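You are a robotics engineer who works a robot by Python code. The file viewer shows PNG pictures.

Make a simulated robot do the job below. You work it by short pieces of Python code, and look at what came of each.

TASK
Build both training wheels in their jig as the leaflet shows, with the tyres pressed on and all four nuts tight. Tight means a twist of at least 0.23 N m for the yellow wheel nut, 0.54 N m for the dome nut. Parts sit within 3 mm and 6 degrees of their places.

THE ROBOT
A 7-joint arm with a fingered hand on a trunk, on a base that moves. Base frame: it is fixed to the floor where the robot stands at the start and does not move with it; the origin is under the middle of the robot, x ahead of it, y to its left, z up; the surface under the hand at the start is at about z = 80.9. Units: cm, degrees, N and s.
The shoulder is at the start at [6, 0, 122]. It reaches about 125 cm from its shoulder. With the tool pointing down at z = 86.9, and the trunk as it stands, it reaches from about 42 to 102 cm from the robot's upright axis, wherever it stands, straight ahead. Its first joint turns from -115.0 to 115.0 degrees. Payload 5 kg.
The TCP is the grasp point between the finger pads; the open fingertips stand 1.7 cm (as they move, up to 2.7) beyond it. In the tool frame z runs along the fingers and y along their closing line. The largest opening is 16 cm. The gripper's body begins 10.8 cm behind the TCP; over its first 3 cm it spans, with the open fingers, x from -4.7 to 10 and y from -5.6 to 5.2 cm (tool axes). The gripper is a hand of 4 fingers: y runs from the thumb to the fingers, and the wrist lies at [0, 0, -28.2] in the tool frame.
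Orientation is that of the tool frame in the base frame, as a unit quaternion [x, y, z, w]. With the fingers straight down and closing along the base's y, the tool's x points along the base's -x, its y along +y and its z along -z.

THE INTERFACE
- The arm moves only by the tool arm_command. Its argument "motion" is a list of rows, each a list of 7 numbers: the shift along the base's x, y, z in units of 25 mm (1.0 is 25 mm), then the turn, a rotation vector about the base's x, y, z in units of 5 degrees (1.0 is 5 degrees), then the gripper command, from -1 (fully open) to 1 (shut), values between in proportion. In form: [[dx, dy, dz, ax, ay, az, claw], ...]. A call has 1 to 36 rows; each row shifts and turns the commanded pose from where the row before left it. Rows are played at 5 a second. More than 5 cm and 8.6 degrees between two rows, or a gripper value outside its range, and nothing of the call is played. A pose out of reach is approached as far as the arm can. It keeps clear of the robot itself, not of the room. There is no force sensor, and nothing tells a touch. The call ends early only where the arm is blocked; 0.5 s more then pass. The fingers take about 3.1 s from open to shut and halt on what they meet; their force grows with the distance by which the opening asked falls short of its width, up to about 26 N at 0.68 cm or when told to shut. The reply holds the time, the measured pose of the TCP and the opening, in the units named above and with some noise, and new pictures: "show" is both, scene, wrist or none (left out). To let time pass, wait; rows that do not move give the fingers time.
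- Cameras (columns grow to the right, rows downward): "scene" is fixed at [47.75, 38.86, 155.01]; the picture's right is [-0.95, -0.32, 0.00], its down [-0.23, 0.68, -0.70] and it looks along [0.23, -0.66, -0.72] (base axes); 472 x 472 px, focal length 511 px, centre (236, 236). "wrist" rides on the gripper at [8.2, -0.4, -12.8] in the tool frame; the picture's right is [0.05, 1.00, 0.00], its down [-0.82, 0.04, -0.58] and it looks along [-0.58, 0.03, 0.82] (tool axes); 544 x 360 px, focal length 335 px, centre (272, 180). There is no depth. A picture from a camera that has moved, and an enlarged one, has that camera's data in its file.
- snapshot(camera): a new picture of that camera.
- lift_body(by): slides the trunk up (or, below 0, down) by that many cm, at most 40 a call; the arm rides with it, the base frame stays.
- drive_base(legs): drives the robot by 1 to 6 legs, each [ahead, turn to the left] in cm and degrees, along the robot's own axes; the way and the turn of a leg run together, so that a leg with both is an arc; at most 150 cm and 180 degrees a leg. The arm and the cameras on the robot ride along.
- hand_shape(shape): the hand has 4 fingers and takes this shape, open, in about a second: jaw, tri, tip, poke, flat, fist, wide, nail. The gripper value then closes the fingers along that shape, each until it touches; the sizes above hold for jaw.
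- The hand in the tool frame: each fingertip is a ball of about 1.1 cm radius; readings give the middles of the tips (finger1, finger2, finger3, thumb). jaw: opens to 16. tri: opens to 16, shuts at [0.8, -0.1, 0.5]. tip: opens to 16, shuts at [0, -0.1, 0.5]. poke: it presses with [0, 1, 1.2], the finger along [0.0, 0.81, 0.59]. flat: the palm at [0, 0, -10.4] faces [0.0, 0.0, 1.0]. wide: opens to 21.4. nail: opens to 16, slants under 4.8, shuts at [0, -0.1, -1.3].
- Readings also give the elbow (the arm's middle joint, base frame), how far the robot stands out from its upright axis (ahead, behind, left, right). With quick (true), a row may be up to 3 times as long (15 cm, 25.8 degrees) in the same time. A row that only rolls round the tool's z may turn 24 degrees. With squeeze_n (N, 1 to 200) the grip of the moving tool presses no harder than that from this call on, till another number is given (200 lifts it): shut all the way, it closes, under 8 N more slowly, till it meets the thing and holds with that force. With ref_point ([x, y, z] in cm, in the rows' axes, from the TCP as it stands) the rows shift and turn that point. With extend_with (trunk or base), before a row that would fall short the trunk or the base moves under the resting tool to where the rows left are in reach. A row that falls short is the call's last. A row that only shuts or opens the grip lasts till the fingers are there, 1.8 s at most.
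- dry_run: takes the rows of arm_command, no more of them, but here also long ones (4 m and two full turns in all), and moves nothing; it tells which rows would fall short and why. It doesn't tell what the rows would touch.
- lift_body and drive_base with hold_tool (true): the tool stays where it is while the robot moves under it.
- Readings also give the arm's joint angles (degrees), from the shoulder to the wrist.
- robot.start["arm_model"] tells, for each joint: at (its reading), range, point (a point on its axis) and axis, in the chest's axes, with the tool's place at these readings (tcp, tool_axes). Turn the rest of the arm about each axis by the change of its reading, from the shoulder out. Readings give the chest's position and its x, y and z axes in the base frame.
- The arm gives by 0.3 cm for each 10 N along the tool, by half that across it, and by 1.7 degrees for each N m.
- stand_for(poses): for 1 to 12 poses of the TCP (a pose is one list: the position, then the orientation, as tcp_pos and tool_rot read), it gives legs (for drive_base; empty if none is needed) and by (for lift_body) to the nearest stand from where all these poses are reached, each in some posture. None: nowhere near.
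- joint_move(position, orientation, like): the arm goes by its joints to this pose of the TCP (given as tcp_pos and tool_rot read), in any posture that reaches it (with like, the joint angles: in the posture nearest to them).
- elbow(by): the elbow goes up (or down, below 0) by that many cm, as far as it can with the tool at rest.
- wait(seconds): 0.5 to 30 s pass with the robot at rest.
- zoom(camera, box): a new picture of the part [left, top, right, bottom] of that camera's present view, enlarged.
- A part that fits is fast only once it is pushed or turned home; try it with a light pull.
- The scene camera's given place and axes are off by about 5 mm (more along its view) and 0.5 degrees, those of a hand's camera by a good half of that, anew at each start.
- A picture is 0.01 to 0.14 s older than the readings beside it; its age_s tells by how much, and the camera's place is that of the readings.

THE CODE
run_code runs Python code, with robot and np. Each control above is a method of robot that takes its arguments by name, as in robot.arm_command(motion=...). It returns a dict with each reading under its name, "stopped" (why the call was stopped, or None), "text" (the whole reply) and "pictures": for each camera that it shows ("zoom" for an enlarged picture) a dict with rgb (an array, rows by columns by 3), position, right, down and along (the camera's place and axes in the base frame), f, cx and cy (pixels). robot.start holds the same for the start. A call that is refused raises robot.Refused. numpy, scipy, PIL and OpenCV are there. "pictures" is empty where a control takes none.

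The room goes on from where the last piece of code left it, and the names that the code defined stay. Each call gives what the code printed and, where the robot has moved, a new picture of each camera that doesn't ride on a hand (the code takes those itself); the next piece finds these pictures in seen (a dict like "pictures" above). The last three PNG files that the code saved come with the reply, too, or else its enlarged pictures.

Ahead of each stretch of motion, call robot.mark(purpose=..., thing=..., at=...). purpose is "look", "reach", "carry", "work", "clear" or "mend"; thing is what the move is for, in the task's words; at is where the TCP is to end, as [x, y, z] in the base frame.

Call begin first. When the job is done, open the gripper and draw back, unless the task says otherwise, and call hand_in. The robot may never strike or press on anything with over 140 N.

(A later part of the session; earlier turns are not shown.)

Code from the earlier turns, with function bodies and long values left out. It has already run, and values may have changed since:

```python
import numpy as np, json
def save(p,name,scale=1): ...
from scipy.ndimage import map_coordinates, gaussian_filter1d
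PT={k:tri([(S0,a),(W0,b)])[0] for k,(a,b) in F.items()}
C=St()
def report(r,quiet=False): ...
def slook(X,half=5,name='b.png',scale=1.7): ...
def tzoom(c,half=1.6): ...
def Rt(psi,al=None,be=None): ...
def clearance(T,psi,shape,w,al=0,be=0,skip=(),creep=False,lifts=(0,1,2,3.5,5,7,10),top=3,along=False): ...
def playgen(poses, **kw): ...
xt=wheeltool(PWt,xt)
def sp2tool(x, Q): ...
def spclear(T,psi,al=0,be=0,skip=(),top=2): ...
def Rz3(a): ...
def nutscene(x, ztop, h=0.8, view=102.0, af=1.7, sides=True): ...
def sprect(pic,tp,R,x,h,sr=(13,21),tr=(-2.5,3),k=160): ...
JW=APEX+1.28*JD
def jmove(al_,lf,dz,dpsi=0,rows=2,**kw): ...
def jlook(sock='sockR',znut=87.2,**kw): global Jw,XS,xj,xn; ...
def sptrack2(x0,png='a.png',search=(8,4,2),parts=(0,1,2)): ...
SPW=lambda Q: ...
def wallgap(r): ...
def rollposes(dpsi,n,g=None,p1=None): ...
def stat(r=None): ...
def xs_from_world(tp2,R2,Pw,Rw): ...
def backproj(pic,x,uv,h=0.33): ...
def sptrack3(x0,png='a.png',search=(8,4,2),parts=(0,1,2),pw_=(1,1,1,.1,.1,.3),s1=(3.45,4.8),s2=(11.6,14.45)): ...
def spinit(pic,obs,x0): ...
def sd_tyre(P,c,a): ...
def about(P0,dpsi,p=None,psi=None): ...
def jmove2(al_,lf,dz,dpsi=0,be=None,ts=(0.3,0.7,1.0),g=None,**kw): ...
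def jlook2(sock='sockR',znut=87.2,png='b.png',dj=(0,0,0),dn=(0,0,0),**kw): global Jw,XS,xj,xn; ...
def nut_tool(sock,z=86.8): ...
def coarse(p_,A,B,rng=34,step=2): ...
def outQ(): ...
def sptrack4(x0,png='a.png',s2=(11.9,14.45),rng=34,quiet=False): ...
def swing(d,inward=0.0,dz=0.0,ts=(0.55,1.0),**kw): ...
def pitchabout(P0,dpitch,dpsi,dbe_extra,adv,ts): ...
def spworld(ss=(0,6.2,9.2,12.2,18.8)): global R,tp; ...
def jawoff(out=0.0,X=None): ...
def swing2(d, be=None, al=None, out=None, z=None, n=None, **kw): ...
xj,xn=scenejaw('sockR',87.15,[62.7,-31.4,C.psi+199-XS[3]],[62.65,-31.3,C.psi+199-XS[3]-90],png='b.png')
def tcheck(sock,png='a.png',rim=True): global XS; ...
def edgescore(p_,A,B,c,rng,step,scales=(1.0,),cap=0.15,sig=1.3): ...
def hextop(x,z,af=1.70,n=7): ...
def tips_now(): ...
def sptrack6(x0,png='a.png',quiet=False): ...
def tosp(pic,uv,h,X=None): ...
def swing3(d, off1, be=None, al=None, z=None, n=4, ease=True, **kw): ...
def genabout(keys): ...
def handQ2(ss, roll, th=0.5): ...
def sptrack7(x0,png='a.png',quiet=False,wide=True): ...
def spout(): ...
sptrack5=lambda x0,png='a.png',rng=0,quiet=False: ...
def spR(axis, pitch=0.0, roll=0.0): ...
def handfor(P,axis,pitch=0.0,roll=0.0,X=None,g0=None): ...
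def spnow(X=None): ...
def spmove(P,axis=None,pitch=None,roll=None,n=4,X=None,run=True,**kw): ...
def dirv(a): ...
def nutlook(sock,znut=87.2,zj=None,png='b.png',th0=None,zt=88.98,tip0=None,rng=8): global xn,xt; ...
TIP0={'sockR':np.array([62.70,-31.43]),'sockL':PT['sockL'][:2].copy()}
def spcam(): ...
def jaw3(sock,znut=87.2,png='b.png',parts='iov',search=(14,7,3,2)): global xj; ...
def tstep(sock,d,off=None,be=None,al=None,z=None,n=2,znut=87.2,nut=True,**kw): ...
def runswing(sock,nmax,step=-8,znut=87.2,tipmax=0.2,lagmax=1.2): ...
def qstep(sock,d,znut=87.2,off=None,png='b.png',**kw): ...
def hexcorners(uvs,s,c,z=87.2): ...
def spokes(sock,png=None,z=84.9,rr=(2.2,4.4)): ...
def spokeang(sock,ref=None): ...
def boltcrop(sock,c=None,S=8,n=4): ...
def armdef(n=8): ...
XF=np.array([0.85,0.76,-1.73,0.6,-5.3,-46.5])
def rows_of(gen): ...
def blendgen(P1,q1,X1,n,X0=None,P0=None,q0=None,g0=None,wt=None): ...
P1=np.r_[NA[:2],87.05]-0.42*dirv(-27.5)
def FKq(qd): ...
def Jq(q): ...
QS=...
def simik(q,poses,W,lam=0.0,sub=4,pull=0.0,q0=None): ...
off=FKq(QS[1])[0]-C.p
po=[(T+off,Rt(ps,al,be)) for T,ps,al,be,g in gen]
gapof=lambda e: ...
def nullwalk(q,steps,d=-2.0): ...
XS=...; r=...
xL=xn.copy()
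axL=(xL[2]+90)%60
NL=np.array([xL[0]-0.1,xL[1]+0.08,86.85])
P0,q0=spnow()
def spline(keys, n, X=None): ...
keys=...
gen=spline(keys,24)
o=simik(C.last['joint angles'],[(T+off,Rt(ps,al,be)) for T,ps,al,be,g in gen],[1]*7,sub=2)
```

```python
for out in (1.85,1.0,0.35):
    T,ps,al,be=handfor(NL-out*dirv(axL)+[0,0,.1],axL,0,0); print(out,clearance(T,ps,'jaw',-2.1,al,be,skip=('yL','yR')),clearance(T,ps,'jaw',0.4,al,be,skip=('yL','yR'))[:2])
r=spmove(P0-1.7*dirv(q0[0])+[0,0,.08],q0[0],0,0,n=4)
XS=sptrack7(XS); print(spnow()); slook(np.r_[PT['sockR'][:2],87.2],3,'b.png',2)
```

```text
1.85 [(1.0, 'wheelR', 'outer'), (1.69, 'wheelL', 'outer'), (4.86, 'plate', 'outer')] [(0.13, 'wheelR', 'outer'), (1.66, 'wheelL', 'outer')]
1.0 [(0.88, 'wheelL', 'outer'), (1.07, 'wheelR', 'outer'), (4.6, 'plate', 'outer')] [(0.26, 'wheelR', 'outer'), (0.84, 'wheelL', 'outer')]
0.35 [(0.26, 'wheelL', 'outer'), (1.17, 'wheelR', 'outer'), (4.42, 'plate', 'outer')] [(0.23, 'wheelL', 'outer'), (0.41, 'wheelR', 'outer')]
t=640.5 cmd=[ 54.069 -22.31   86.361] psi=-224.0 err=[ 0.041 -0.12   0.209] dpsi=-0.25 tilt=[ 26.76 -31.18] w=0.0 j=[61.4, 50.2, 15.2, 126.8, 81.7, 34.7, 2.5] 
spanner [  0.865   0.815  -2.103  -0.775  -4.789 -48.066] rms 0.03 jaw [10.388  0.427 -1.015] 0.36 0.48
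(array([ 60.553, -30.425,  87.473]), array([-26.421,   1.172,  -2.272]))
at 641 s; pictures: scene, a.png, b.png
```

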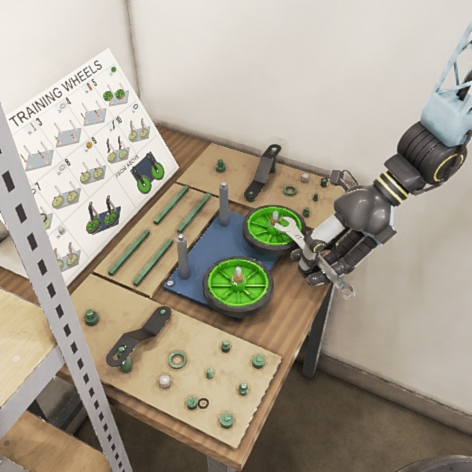

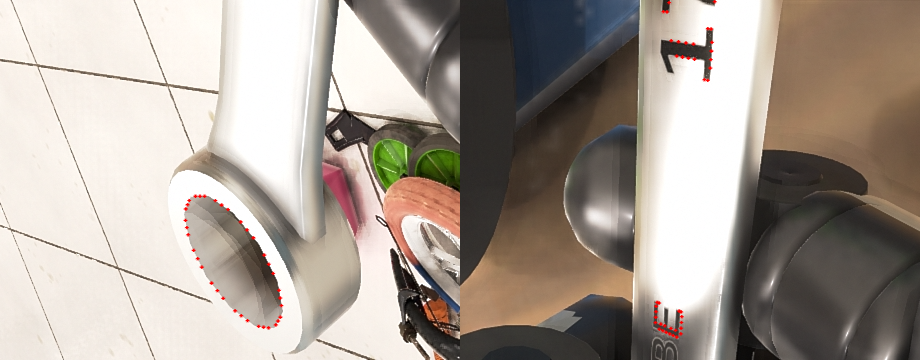

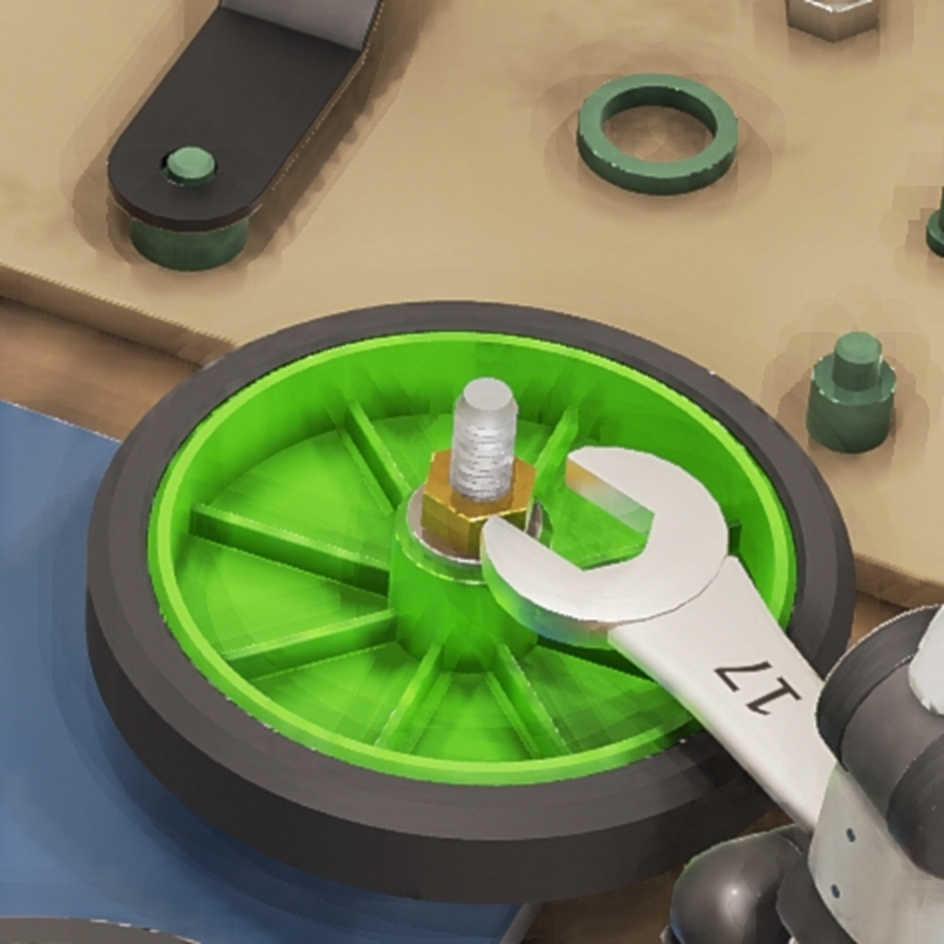

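```python
P0,q0=spnow()
keys=[(P0,q0),(np.array([60.6,-28.8,87.6]),[-20,0.5,-2]),(np.array([62.0,-23.4,87.9]),[7,0,-2]),(NL-2.7*dirv(axL)+[0,0,.45],[axL,0,-0.5]),(NL-1.8*dirv(axL)+[0,0,.3],[axL,0,0])]
gen=spline(keys,20)
for T,ps,al,be,g in gen[1::3]: print(T.round(2),round(ps,1),round(al,1),clearance(T,ps,'jaw',-2.1,al,be,skip=('yL','yR'))[:2],(T+Rt(ps,al,be)@sp2tool(XS,JW)[0]).round(1))
robot.mark(purpose='carry',thing='spanner',at=[float(v) for v in gen[-1][0]])
r=playgen(gen); stat()
XS=sptrack7(XS); print(spnow()); NOFF=np.array([-.04,.085])
nutlook('sockL',th0=8.5,png=None); dd,da,Pc,qc=jaw3('sockL')
```

```text
[ 53.77 -22.    86.45] -221.9 46.0 [(2.43, 'wheelR', 'outer'), (4.69, 'wheelL', 'outer')] [ 60.6 -29.9  87.5]
[ 52.95 -21.18  86.68] -213.8 46.2 [(3.33, 'wheelR', 'outer'), (4.37, 'wheelL', 'outer')] [ 60.8 -28.   87.6]
[ 52.28 -20.51  86.87] -200.7 46.2 [(3.37, 'wheelR', 'outer'), (4.0, 'wheelL', 'outer')] [ 61.5 -25.3  87.8]
[ 51.97 -20.05  86.91] -185.8 46.4 [(2.44, 'wheelR', 'outer'), (3.62, 'wheelL', 'outer')] [ 62.1 -22.3  87.8]
[ 52.05 -19.73  86.66] -171.5 47.1 [(1.57, 'wheelR', 'outer'), (3.2, 'wheelL', 'outer')] [ 62.5 -19.4  87.5]
[ 52.58 -19.45  86.46] -160.9 47.6 [(1.15, 'wheelR', 'outer'), (2.59, 'wheelL', 'outer')] [ 62.8 -17.2  87.3]
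[ 53.3  -18.9   86.32] -159.7 48.2 [(1.0, 'wheelR', 'outer'), (1.69, 'wheelL', 'outer')] [ 63.4 -16.5  87.1]
t=644.8 cmd=[ 53.301 -18.9    86.317] psi=-159.7 err=[-0.061 -0.05   0.033] dpsi=0.07 tilt=[40.87 12.64] w=0.0 j=[39.7, 56.8, 4.4, 100.2, 25.3, 66.4, 14.4] 
  elbow [40.08, -27.92, 145.98] wall gap 26.8 chest [-0.1, 0.02, 122.09] out [66.6, 31.0, 35.0, 45.8]
spanner [  0.868   0.823  -2.104  -0.703  -4.639 -48.784] rms 0.03 jaw [10.394  0.45  -1.038] 0.38 0.46
(array([ 63.449, -16.525,  87.149]), array([38.311,  0.046, -0.712]))
  tip [ 64.992 -15.542] nut [ 64.936 -15.471   8.35 ] 0.37 | jaw axis 38.3 nut flats 98.3
  cam jaw [ 63.43 -16.32  87.44] [38.7 -0.1 -0.6] scene jaw [ 63.386 -16.09   39.757] 0.19 | nut in jaw frame (along, left) [ 1.587 -0.515] angle -1.4
at 645 s; pictures: scene, a.png, b.png
```

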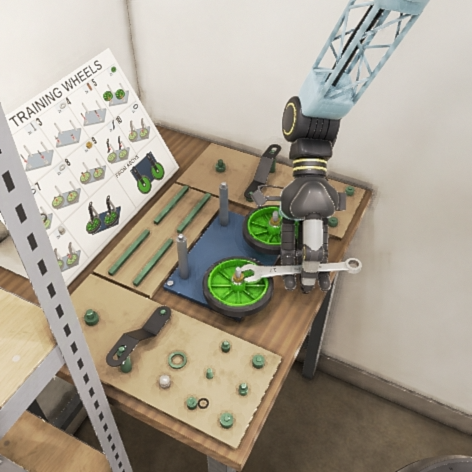

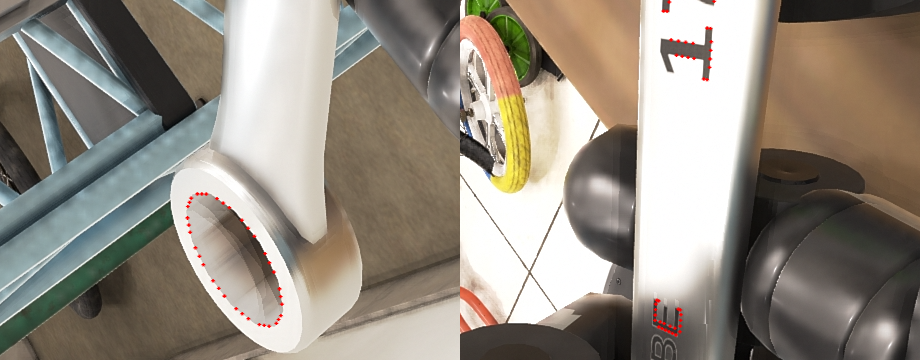

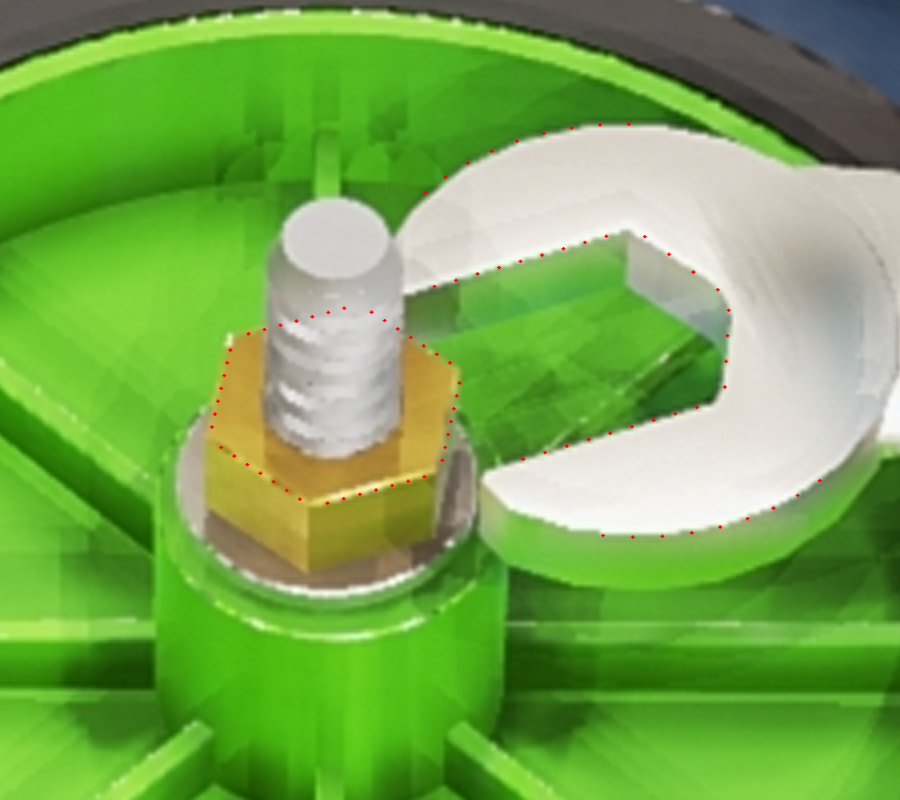

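```python
P0,q0=spnow(); ax=q0[0]-0.8; robot.mark(purpose='work',thing='yellow nut',at=[54.5,-18.3,86.2])
Pa=P0+0.2*dirv(ax)-0.22*dirv(ax+90)+[0,0,-0.06]; Pb=Pa+0.55*dirv(ax)
gen=[]; g0=None
for P in ((P0+Pa)/2,Pa,Pa+0.12*dirv(ax),Pa+0.35*dirv(ax),Pb):
    T,ps,al,be=handfor(P,ax,0,0,g0=g0); g0=[ps,al,be]; gen.append((T,ps,al,be,C.g))
r=playgen(gen); XS=sptrack7(XS); print(spnow())
nutlook('sockL',th0=8.5,png=None); dd,da,Pc,qc=jaw3('sockL')
```

```text
t=646.1 cmd=[ 53.993 -18.467  86.288] psi=-160.6 err=[-0.183 -0.103  0.262] dpsi=0.06 tilt=[41.34 12.07] w=0.0 j=[39.6, 57.2, 4.7, 99.7, 26.2, 66.7, 15.1] 
spanner [  0.868   0.837  -2.119  -1.01   -4.883 -49.966] rms 0.17 jaw [10.386  0.42  -1.007] 0.36 0.48
(array([ 64.157, -16.204,  87.091]), array([37.896,  0.069, -1.207]))
  tip [ 64.987 -15.531] nut [ 64.966 -15.474  10.226] 0.31 | jaw axis 37.9 nut flats 100.2
  cam jaw [ 64.18 -16.09  87.32] [38.  -0.1 -1.3] scene jaw [ 64.123 -15.806  39.175] 0.2 | nut in jaw frame (along, left) [ 0.863 -0.276] angle 1.1
at 646 s; pictures: scene, a.png, b.png
```

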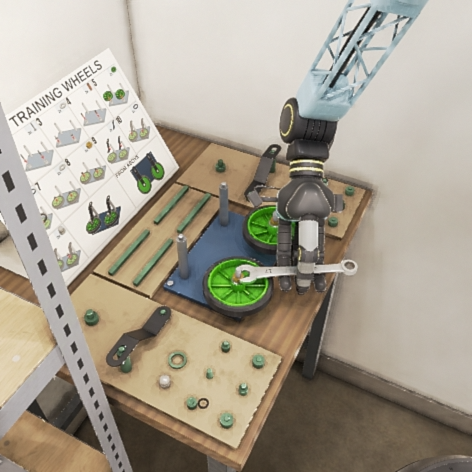

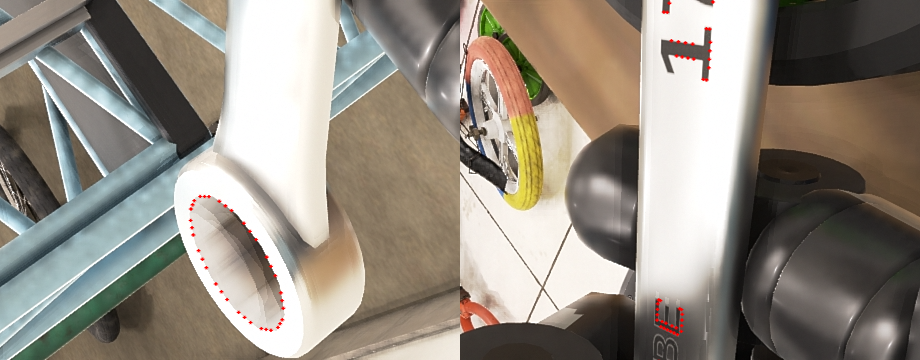

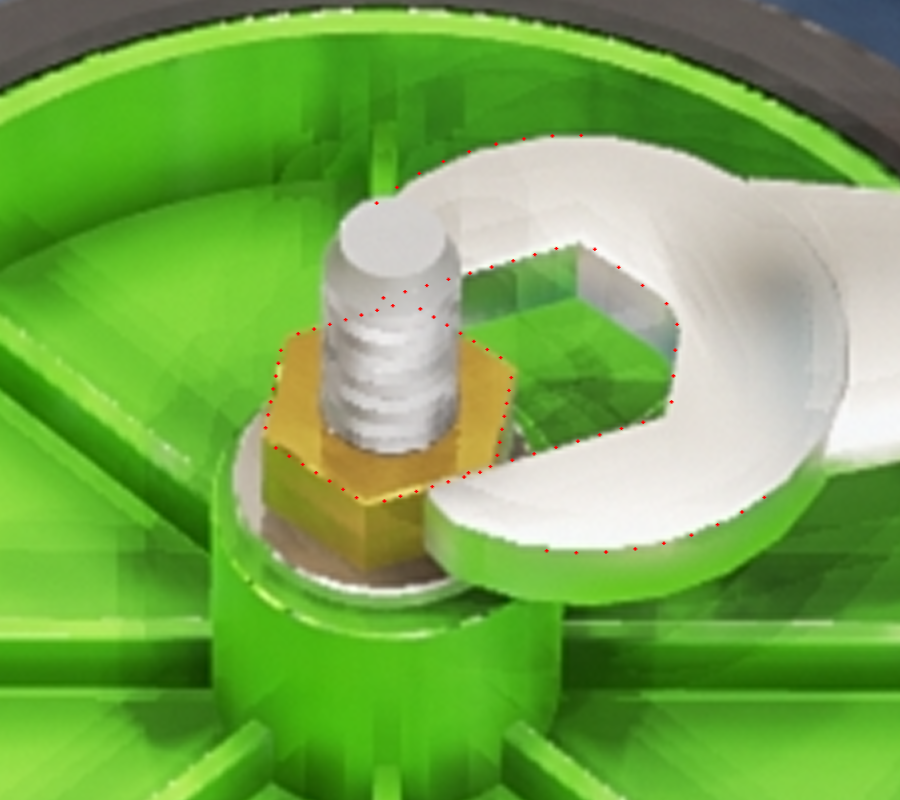

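```python
P0,q0=spnow(); ax=q0[0]
r=spmove(P0+0.66*dirv(ax)+[0,0,-0.08],ax,-0.5,0,n=4)
P0,q0=spnow(); NA=P0+0.3*dirv(ax); print('NA',NA)
def fstep(sock,d,n=None,znut=87.2,dNA=(0,0,0),pitch=None,nut=True,track=True):
    global XS
    n=n or max(2,int(np.ceil(abs(d)/4.5))); off=Rt(C.psi).T@(NA-C.p); NA[:]+=dNA
    r=swing3(d,off,be=None if pitch is None else C.be+pitch,n=n); ft=np.array(r['fingertips'])
    if track: XS=sptrack7(XS)
    P,q=spnow(); print('  jaw-axis',(Rz3(q[0]).T@(P-NA)).round(2),'q',q.round(1),'tips y',ft[:,1],'gap',wallgap(r))
    if nut: nutlook(sock,znut,tip0=xt); print('  lean',(xt-TIP0[sock]).round(2))
fstep('sockL',-10)
```

```text
t=647.1 cmd=[ 54.501 -18.049  86.348] psi=-160.9 err=[-0.101 -0.101  0.062] dpsi=-0.03 tilt=[41.92 12.72] w=0.0 j=[39.1, 57.9, 4.8, 98.5, 26.2, 68.1, 16.1] 
NA [ 64.914 -15.614  87.011]
t=648.2 cmd=[ 54.237 -16.204  86.348] psi=-170.9 err=[-0.107 -0.146  0.082] dpsi=0.17 tilt=[43.61  5.5 ] w=0.0 j=[41.4, 56.1, 5.9, 104.5, 33.1, 62.3, 17.4] 
spanner [  0.855   0.849  -2.165  -1.087  -4.932 -50.618] rms 0.11 jaw [10.372  0.423 -1.043] 0.36 0.44
  jaw-axis [-0.32 -0.02  0.02] q [28.  -0.5 -0.7] tips y [ 0.03  1.29 -0.09 -0.2 ] gap 26.3
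  tip [ 64.985 -15.529] nut [ 64.967 -15.494 -58.914] 0.19 | jaw axis 28.0 nut flats 31.1
  lean [0.   0.01]
at 651 s; pictures: scene, a.png, b.png
```

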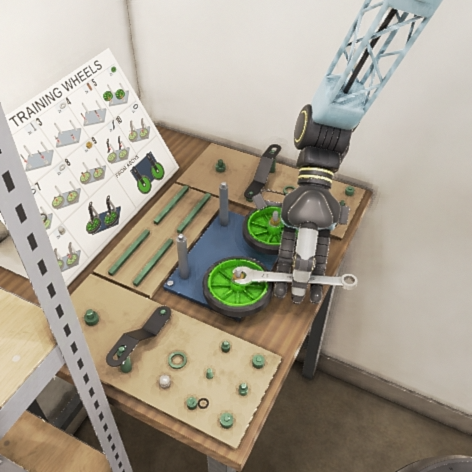

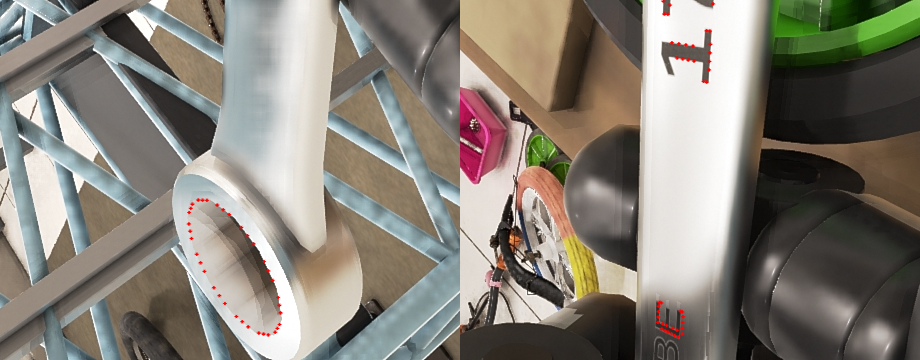

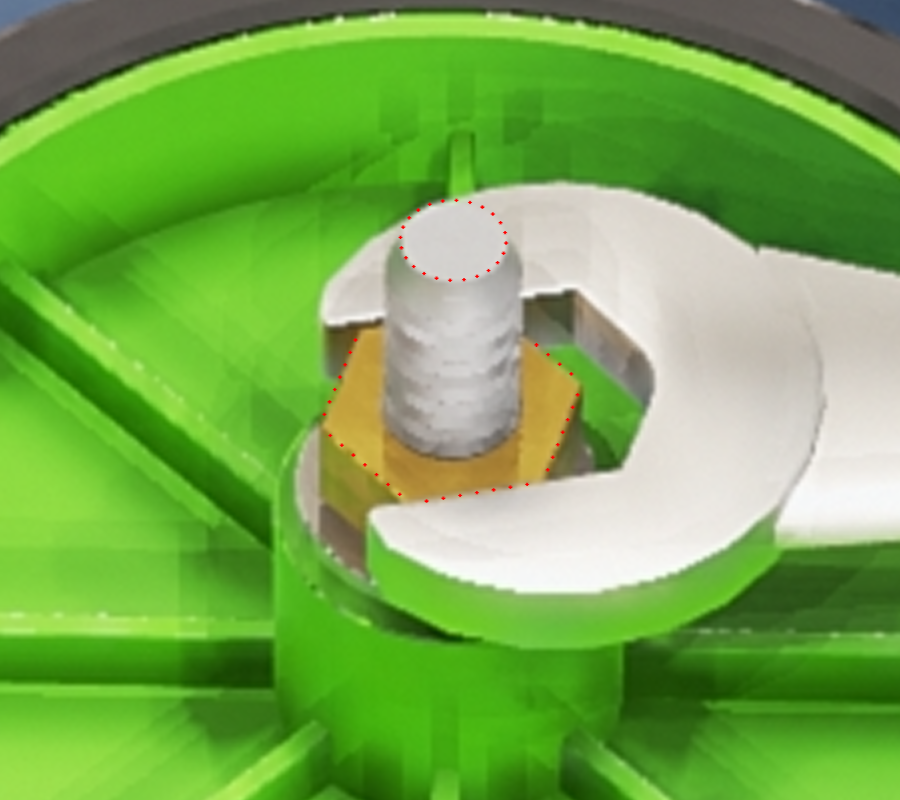

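```python
NA[:2]=[64.85,-15.43]; offL=Rt(C.psi).T@(NA-C.p); print(offL)
gen=[(NA-Rt(ps)@offL,ps,C.al,C.be,C.g) for ps in np.arange(C.psi-5,-340,-5)]
o=simik(C.last['joint angles'],[(T+off,Rt(ps,al,be)) for T,ps,al,be,g in gen],[1]*7,sub=1) if False else simik(C.last['joint angles'],[(T+np.array([.12,-.16,0]),Rt(ps,al,be)) for T,ps,al,be,g in gen],[1]*7,sub=2)
for (T,ps,al,be,g),(q,e) in list(zip(gen,o))[2::3]: print(T.round(1),round(ps,1),q.round(0),gapof(e),clearance(T,ps,'jaw',-1.0,al,be,skip=('yL','yR'))[:3],spclear(T,ps,al,be,('yL','yR','wheelL'))[:1])
ref=XS.copy()
for d in (-20,-20):
    fstep('sockL',d)
    if abs(XS[3]-ref[3])>1.5 or np.abs(XS[:3]-ref[:3]).max()>0.25: break
```

```text
[10.631  0.238 -0.778]
[ 54.4 -13.4  86.3] -185.9 [ 45.  54.   9. 114.  46.  52.  16.] 24.2 [(0.25, 'wheelL', 'outer'), (4.07, 'wheelR', 'outer'), (5.27, 'socks', 'outer')] [(3.24, 'socks', 'sp12')]
[ 55.3 -10.8  86.3] -200.9 [ 50.  53.  15. 122.  62.  41.  12.] 22.0 [(0.25, 'wheelL', 'outer'), (5.27, 'socks', 'outer'), (5.42, 'plate', 'outer')] [(3.24, 'socks', 'sp12')]
[56.8 -8.5 86.3] -215.9 [ 57.  54.  24. 130.  87.  31.  -3.] 18.8 [(0.24, 'wheelL', 'outer'), (3.37, 'pgL2', 'outer'), (4.78, 'plate', 'outer')] [(3.24, 'socks', 'sp12')]
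[58.9 -6.6 86.3] -230.9 [ 53.  54.  24. 136. 123.  35. -24.] 20.9 [(0.22, 'wheelL', 'outer'), (2.0, 'pgL2', 'outer'), (3.84, 'pgL1', 'mid')] [(3.24, 'socks', 'sp12')]
[61.4 -5.4 86.3] -245.9 [ 43.  54.  23. 139. 149.  46. -30.] 26.3 [(0.2, 'wheelL', 'outer'), (1.84, 'pgL2', 'outer'), (1.89, 'pgL1', 'mid')] [(3.24, 'socks', 'sp12')]
[64.1 -4.8 86.3] -260.9 [ 35.  54.  24. 140. 171.  55. -30.] 31.5 [(0.18, 'wheelL', 'outer'), (1.43, 'pgL1', 'mid'), (2.18, 'pgL2', 'outer')] [(3.24, 'socks', 'sp12')]
[66.8 -5.  86.3] -275.9 [ 29.  55.  26. 137. 192.  61. -27.] 36.3 [(0.15, 'wheelL', 'outer'), (1.33, 'pgL1', 'mid'), (2.02, 'slpL', 'outer')] [(3.24, 'socks', 'sp12')]
[69.5 -5.9 86.3] -290.9 [ 24.  56.  28. 132. 211.  63. -26.] 40.1 [(0.13, 'wheelL', 'outer'), (1.71, 'pgL1', 'mid'), (1.87, 'slpL', 'outer')] [(3.24, 'socks', 'sp12')]
[71.8 -7.4 86.3] -305.9 [ 20.  57.  30. 125. 228.  65. -26.] 42.6 [(0.1, 'wheelL', 'outer'), (2.03, 'pgL1', 'outer'), (2.12, 'brL', 'outer')] [(0.37, 'brL', 'sp0')]
[73.7 -9.5 86.3] -320.9 [ 18.  59.  31. 116. 243.  68. -27.] 43.9 [(0.08, 'wheelL', 'outer'), (1.75, 'brL', 'outer'), (2.01, 'supL', 'outer')] [(1.35, 'brL', 'sp0')]
[ 74.9 -11.9  86.3] -335.9 [ 18.  61.  32. 107. 257.  72. -29.] 44.2 [(0.07, 'wheelL', 'outer'), (1.74, 'brL', 'outer'), (1.94, 'supL', 'outer')] [(3.24, 'socks', 'sp12')]
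t=654.2 cmd=[ 54.612 -12.527  86.348] psi=-190.9 err=[-0.062 -0.043  0.002] dpsi=-0.22 tilt=[42.82 -9.91] w=0.0 j=[46.8, 53.3, 10.5, 116.6, 50.2, 49.0, 15.9] 
spanner [  0.833   0.856  -2.194  -1.925  -5.638 -50.492] rms 0.07 jaw [10.328  0.29  -0.954] 0.34 0.46
  jaw-axis [-0.35 -0.05  0.06] q [ 9.1 -0.3 -0.6] tips y [ 0.03  1.29 -0.09 -0.2 ] gap 23.5
  tip [ 64.984 -15.538] nut [ 64.962 -15.49  -78.985] 0.23 | jaw axis 9.1 nut flats 11.0
  lean [0. 0.]
t=658.2 cmd=[56.222 -9.201 86.348] psi=-210.9 err=[-0.082 -0.129 -0.008] dpsi=-0.07 tilt=[ 36.97 -23.72] w=0.0 j=[54.3, 53.3, 20.3, 127.4, 76.3, 34.3, 4.4] 
spanner [  0.864   0.9    -2.271  -1.947  -5.586 -50.728] rms 0.05 jaw [10.36   0.331 -1.039] 0.34 0.41
  jaw-axis [-0.35 -0.15  0.09] q [-11.   -0.2  -0.8] tips y [ 0.03  1.29 -0.09 -0.2 ] gap 19.8
  tip [ 64.979 -15.533] nut [ 64.944 -15.46  -97.707] 0.2 | jaw axis -11.0 nut flats -7.7
  lean [-0.01  0.01]
at 661 s; pictures: scene, a.png, b.png
```

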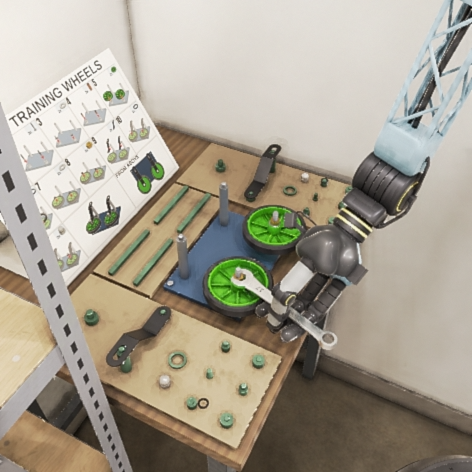

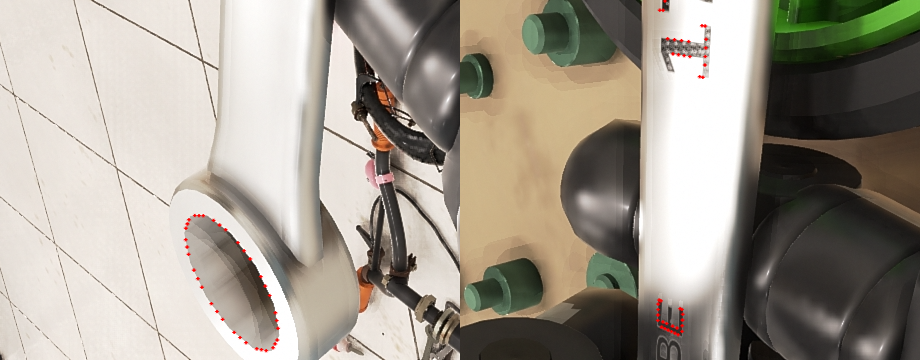

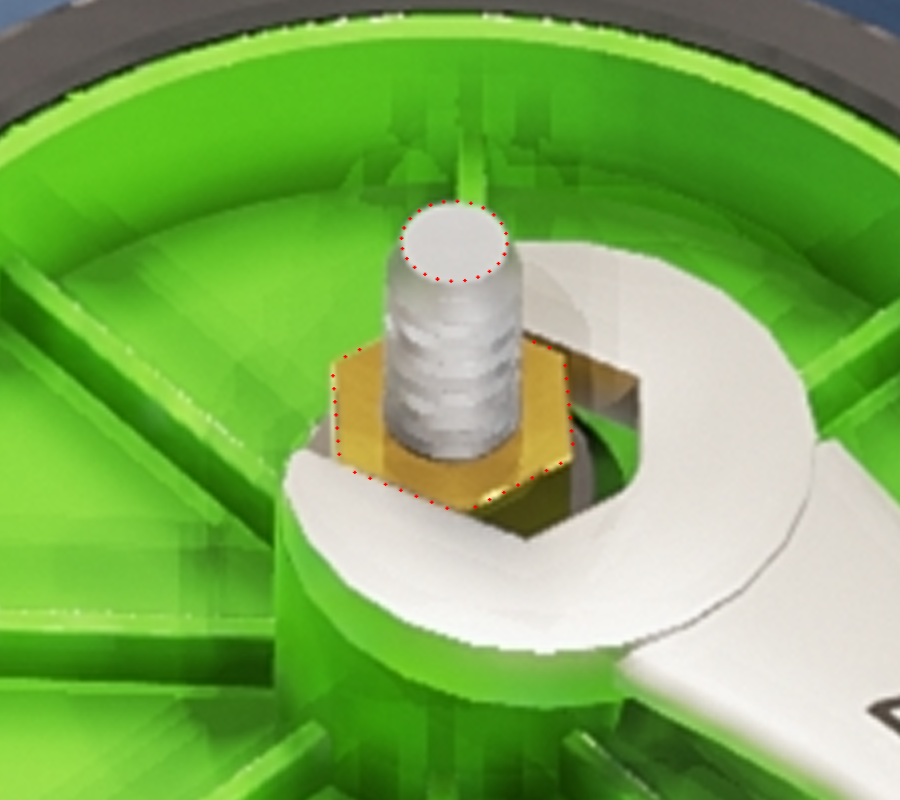

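```python
OFK=np.array([.12,-.16,0]); XV=np.array([0.87,0.55,-2.3,-1.0,-3.5,-1.0])
def scen(keys,q=None):
    # keys: list of (axis, fork fraction)
    q=C.last['joint angles'] if q is None else q; a0=spnow()[1][0]; f0=abs(XS[5])/50; po=[]; tag=[]; g0=None; XFk=np.array([0.87,0.9,-2.27,-1.9,-5.6,-50.])
    for a1,f1 in keys:
        n=int(max(abs(a1-a0)/4,abs(f1-f0)*12))+1
        for t in np.linspace(0,1,n+1)[1:]:
            a=a0+(a1-a0)*t; f=f0+(f1-f0)*t; T,ps,al,be=handfor(NA-.35*dirv(a),a,0,0,X=XV+(XFk-XV)*f,g0=g0); g0=[ps,al,be]; po.append((T+OFK,Rt(ps,al,be))); tag.append((a,f,ps))
        a0,f0=a1,f1
    o=simik(q,po,[1]*7,sub=3)
    for (a,f,ps),(q,e) in list(zip(tag,o))[2::4]+[(tag[-1],o[-1])]: print(round(ps),round(f,2),q.round(0),gapof(e),e.round(0))
    print()
scen([(-40,1),(-60,0),(-125,0),(-125,1)])
scen([(-30,0),(-125,0),(-125,1)])
```

```text
-222 1.01 [ 57.  55.  25. 132. 102.  31. -14.] 18.4 [ 31. -35. 147.]
-236 1.0 [ 49.  54.  23. 137. 134.  40. -28.] 23.1 [ 36. -31. 148.]
-243 0.77 [ 37.  48.  20. 138. 155.  34. -29.] 31.9 [ 39. -23. 152.]
-248 0.46 [ 22.  43.  12. 133. 172.  16. -28.] 41.9 [ 41. -13. 156.]
-254 0.15 [  5.  42.  -1. 124. 182.  -5. -24.] 51.6 [ 42.  -3. 156.]
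-264 0.0 [ -3.  44.  -8. 117. 186. -18. -15.] 56.3 [ 44.   1. 155.]
-279 0.0 [ -6.  46. -11. 112. 192. -22.  -4.] 58.3 [ 45.   3. 153.]
-295 0.0 [ -8.  49. -15. 107. 198. -27.   7.] 59.8 [ 46.   5. 152.]
-310 0.0 [ -9.  51. -19. 102. 202. -32.  17.] 60.8 [ 47.   5. 150.]
-322 0.08 [-12.  53. -24. 101. 205. -31.  27.] 62.6 [ 48.   7. 149.]
-322 0.38 [-24.  54. -32. 107. 205. -17.  35.] 70.3 [ 46.  15. 148.]
-323 0.69 [-38.  61. -43. 112. 207.  -6.  43.] 79.9 [ 44.  25. 143.]
-325 1.0 [-51.  74. -54. 114. 214.  -1.  52.] 89.5 [ 40.  35. 133.]
-325 1.0 [-51.  74. -54. 114. 214.  -1.  52.] 89.5 [ 40.  35. 133.]

-214 0.78 [ 51.  50.  23. 131.  91.  22.  -2.] 23.1 [ 33. -31. 151.]
-219 0.47 [ 38.  44.  19. 132. 113.  10.  -9.] 32.2 [ 37. -22. 155.]
-224 0.16 [ 25.  42.  15. 129. 123.  -5.  -4.] 40.1 [ 39. -14. 157.]
-234 0.0 [ 20.  43.  15. 125. 130. -16.   4.] 43.2 [ 41. -12. 156.]
-250 0.0 [ 16.  44.  14. 121. 138. -19.  15.] 45.2 [ 42. -10. 155.]
-266 0.0 [ 14.  45.  13. 116. 145. -22.  24.] 46.7 [ 44.  -8. 154.]
-282 0.0 [ 12.  47.  11. 111. 151. -25.  34.] 47.7 [ 45.  -7. 153.]
-298 0.0 [ 11.  48.   9. 106. 158. -28.  43.] 48.3 [ 46.  -7. 152.]
-313 0.0 [ 10.  50.   7. 101. 164. -32.  52.] 48.5 [ 47.  -7. 151.]
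-322 0.15 [  3.  49.  -2. 102. 163. -26.  63.] 53.2 [ 47.  -2. 151.]
-323 0.46 [-17.  51. -22. 108. 158. -13.  79.] 66.0 [ 46.  11. 150.]
-324 0.77 [-39.  62. -43. 112. 161.  -4.  92.] 80.8 [ 43.  26. 143.]
-325 1.0 [-50.  73. -53. 114. 167.  -1.  99.] 89.3 [ 40.  35. 134.]
at 661 s; pictures: none, as the robot has not moved
```

```python
def scengen(keys,step=8):
    a0=spnow()[1][0]; f0=1.0; gen=[]; g0=None; XFk=XS.copy()
    for a1,f1 in keys:
        n=int(max(abs(a1-a0)/step,abs(f1-f0)*50/step))+1
        for t in np.linspace(0,1,n+1)[1:]:
            a=a0+(a1-a0)*t; f=f0+(f1-f0)*t; T,ps,al,be=handfor(NA-.35*dirv(a),a,0,0,X=XV+(XFk-XV)*f,g0=g0); g0=[ps,al,be]; gen.append((T,ps,al,be,C.g))
        a0,f0=a1,f1
    return gen
for keys in ([(-135,1)],[(-40,1),(-60,0),(-125,0),(-125,1)],[(-30,0),(-125,0),(-125,1)]):
    g_=scengen(keys); print(len(g_),robot.dry_run(motion=rows_of(g_))['text'],'\n')
print(C.last["joints allow a turn about the tool's z of"])
```

```text
16 every row is in reach
fingertips at the last pose, as now bent (base frame): [[72.3, -13.6, 86.1], [74.8, -12.0, 84.6], [77.8, -11.2, 86.0], [75.0, -12.3, 86.4]] 

27 every row is in reach
fingertips at the last pose, as now bent (base frame): [[71.9, -12.3, 86.1], [74.1, -10.3, 84.6], [76.9, -9.0, 86.0], [74.3, -10.5, 86.4]] 

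26 every row is in reach
fingertips at the last pose, as now bent (base frame): [[71.9, -12.3, 86.1], [74.1, -10.3, 84.6], [76.9, -9.0, 86.0], [74.3, -10.6, 86.4]] 

[170.0, -310.0]
at 663 s; pictures: scene
```

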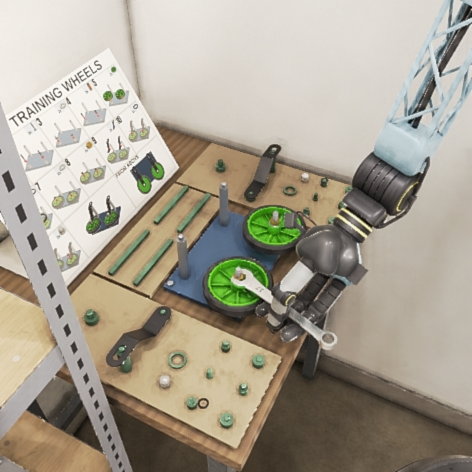

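```python
ref=XS.copy()
for d in (-18,-16):
    fstep('sockL',d)
    if abs(XS[3]-ref[3])>1.5 or np.abs(XS[:3]-ref[:3]).max()>0.25 or wallgap(C.last)<12: break
stat()
```

```text
t=665.9 cmd=[58.569 -6.839 86.348] psi=-228.9 err=[-0.089 -0.021  0.152] dpsi=-0.08 tilt=[ 27.32 -34.26] w=0.0 j=[53.8, 54.2, 24.7, 135.2, 118.9, 33.7, -22.3] 
spanner [  0.863   1.022  -2.444  -2.024  -7.006 -50.952] rms 0.07 jaw [10.325  0.443 -0.976] 0.28 0.44
  jaw-axis [-0.39 -0.15 -0.04] q [-27.8  -1.1  -1.1] tips y [ 0.03  1.29 -0.09 -0.2 ] gap 20.2
  tip [ 64.995 -15.525] nut [  64.956  -15.444 -115.715] 0.22 | jaw axis -27.8 nut flats -25.7
  lean [0.01 0.02]
t=669.8 cmd=[61.181 -5.441 86.348] psi=-244.9 err=[-0.161 -0.229  0.082] dpsi=0.28 tilt=[ 17.04 -40.62] w=0.0 j=[44.4, 54.0, 22.6, 139.1, 147.1, 45.7, -30.2] 
spanner [  0.957   1.131  -2.656  -3.558  -3.052 -50.2  ] rms 0.22 jaw [10.478  0.29  -1.848] 0.2 0.4
  jaw-axis [-0.46 -0.74  0.64] q [-45.9   2.6  -0.4] tips y [ 0.03  1.29 -0.09 -0.2 ] gap 25.8
  tip [ 65.015 -15.51 ] nut [  64.975  -15.422 -130.682] 0.23 | jaw axis -45.9 nut flats -40.7
  lean [0.03 0.03]
  elbow [37.53, -28.55, 148.39] wall gap 25.8 chest [-0.11, 0.0, 122.12] out [64.3, 31.0, 35.0, 37.8]
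at 672 s; pictures: scene, a.png, b.png
```

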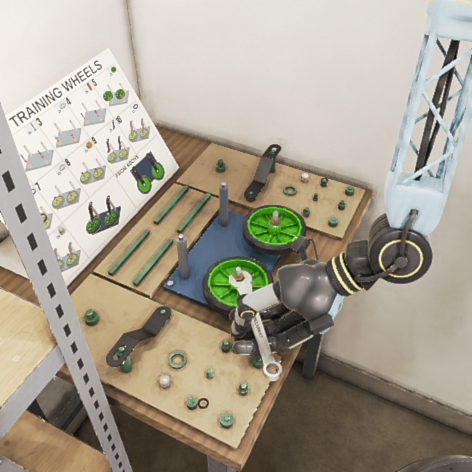

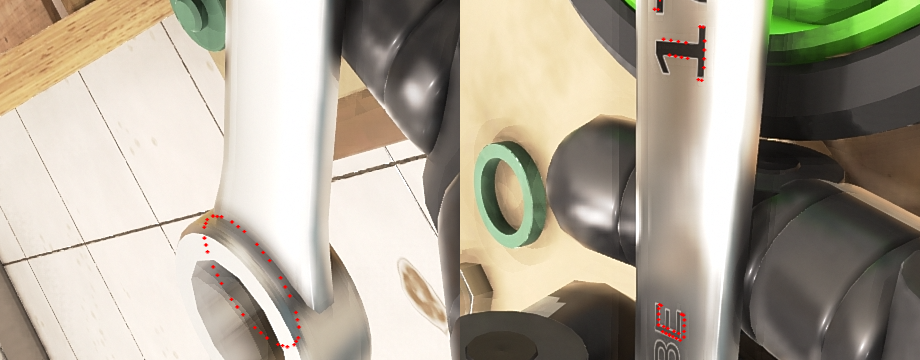

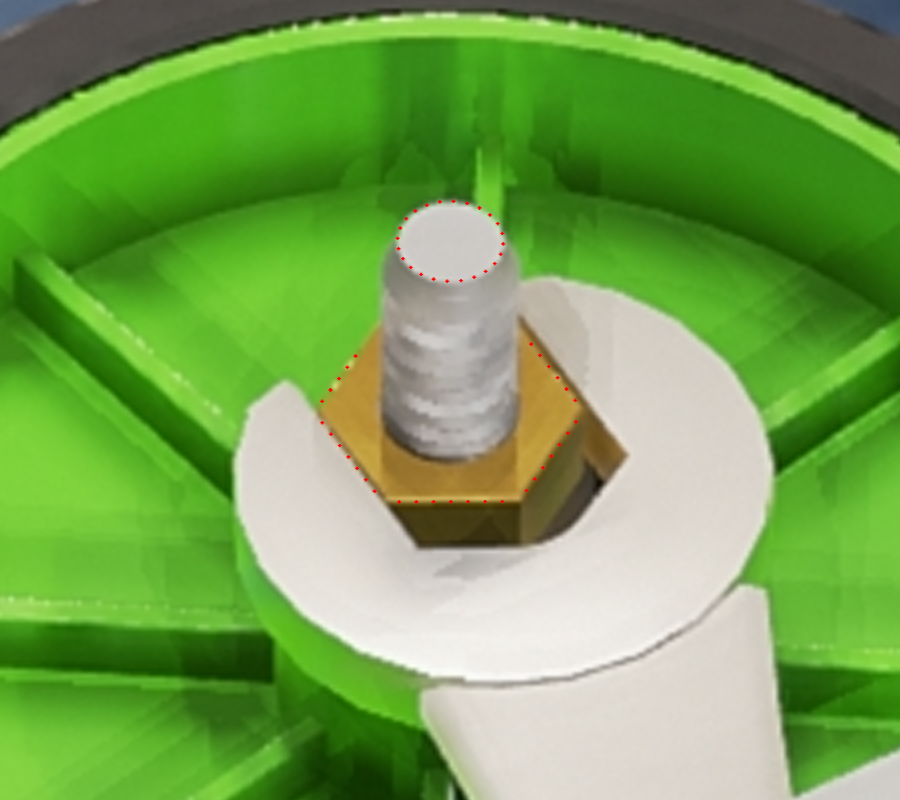

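```python
XS=sptrack7([0.86,1.13,-2.62,-2.5,-8,-51],wide=False); XS=sptrack7(XS,wide=False); print(spnow()); dd,da,Pc,qc=jaw3('sockL')
p3=tzoom(sp2tool(XS,(7.6,0,0.25))[0],2.2); save(p3,'c.png',2)
```

```text
spanner [  0.866   1.111  -2.592  -2.6    -7.64  -51.231] rms 0.02 jaw [10.304  0.44  -1.019] 0.22 0.52
spanner [  0.868   1.111  -2.596  -2.602  -7.617 -51.234] rms 0.04 jaw [10.307  0.439 -1.026] 0.23 0.48
(array([ 64.426, -15.265,  87.005]), array([-42.993,  -1.05 ,  -1.399]))
  cam jaw [ 64.46 -15.24  87.1 ] [-42.5  -1.   -1.2] scene jaw [ 64.75  -15.152 -41.929] 0.26 | nut in jaw frame (along, left) [ 0.347 -0.05 ] angle 1.2
at 675 s; pictures: a.png, b.png, c.png
```

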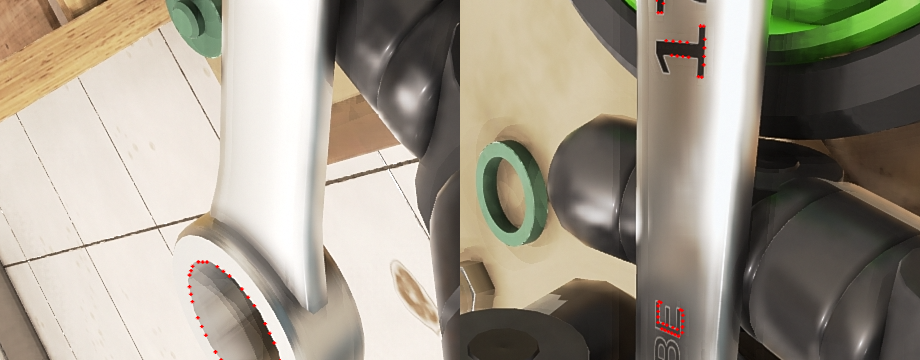

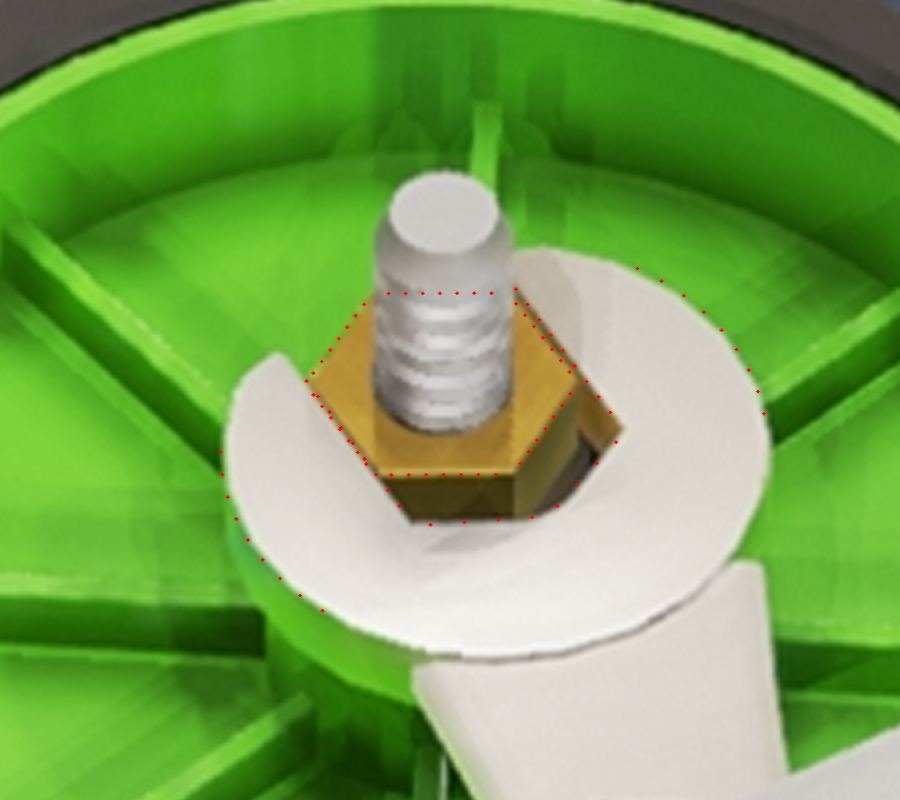

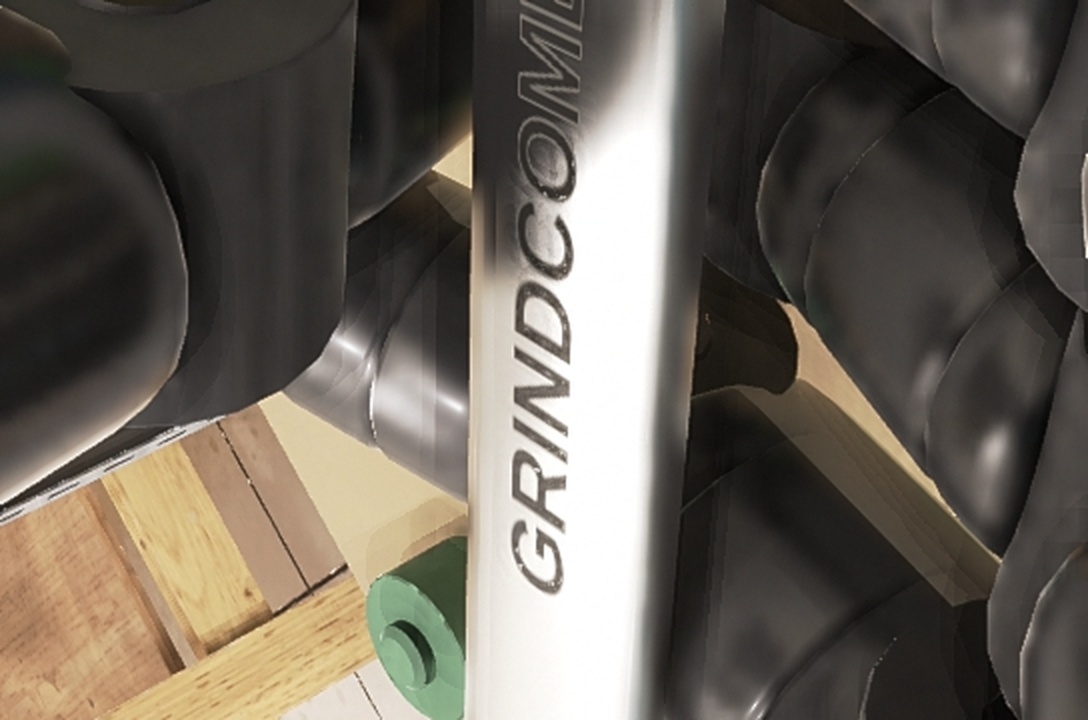

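```python
def jawpose(a,out,lat=-0.15,z=None,pitch=0,roll=0): return (np.r_[NA[:2],NA[2] if z is None else z]-out*dirv(a)+lat*dirv(a+90),[a,pitch,roll])
def genfrom(poses,X=None):
    gen=[]; g0=None
    for P,q in poses:
        T,ps,al,be=handfor(P,*q,X=X,g0=g0); g0=[ps,al,be]; gen.append((T,ps,al,be,C.g))
    return gen
def rebite(aflat,dswing,out0=0.4,lat=-0.15,z=87.08,outb=1.8,step=7):
    P0,q0=spnow(); l0=(P0-NA)@dirv(q0[0]+90); a=aflat
    ps=[jawpose((q0[0]+a)/2,out0,l0,P0[2],q0[1],q0[2]),jawpose(a,out0+.1,l0,P0[2],q0[1]*.7,q0[2]*.7),jawpose(a,out0+.6,l0,z,0,-.3),jawpose(a,out0+1.15,l0,z,0,-.3),jawpose(a+1.5,outb+.05,l0,z)]
    n=int(dswing/step)+2; wt=np.r_[.6,np.ones(n-3),.7,.35]
    for t in np.cumsum(wt)/wt.sum(): ps.append(jawpose(a+1.5+(dswing-1.5)*t,outb+.1*np.sin(np.pi*t),l0+(lat-l0)*t,z))
    return genfrom(ps)
gen=rebite(-41.0,60); r=playgen(gen); stat()
XS=sptrack7(XS,wide=False); XS=sptrack7(XS,wide=False); print(spnow())
nutlook('sockL',th0=-71,png=None); dd,da,Pc,qc=jaw3('sockL')
```

```text
t=680.5 cmd=[ 53.012 -14.389  86.297] psi=-182.6 err=[-0.052 -0.201  0.033] dpsi=-0.11 tilt=[44.67 -4.65] w=0.0 j=[46.1, 54.5, 8.1, 112.7, 43.2, 55.1, 14.5] 
  elbow [36.48, -30.69, 147.49] wall gap 23.5 chest [0.07, -0.06, 121.99] out [62.4, 31.0, 35.0, 42.3]
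spanner [  0.841   0.936  -2.774  -3.037  -5.303 -53.277] rms 0.09 jaw [10.33   0.2   -1.579] 0.16 0.17
spanner [  0.892   0.763  -2.892  -2.752  -2.456 -50.248] rms 0.13 jaw [10.432  0.056 -2.184] 0.17 0.23
(array([ 63.228, -16.83 ,  88.105]), array([15.065,  3.347,  1.088]))
  tip [ 64.99 -15.56] nut [ 64.96  -15.508 -73.384] 0.17 | jaw axis 15.1 nut flats 16.6
  cam jaw [ 63.23 -16.64  88.29] [15.1  3.2  1. ] scene jaw [ 63.28  -15.879  15.851] 0.3 | nut in jaw frame (along, left) [ 1.717 -0.102] angle 0.8
at 680 s; pictures: scene, a.png, b.png
```

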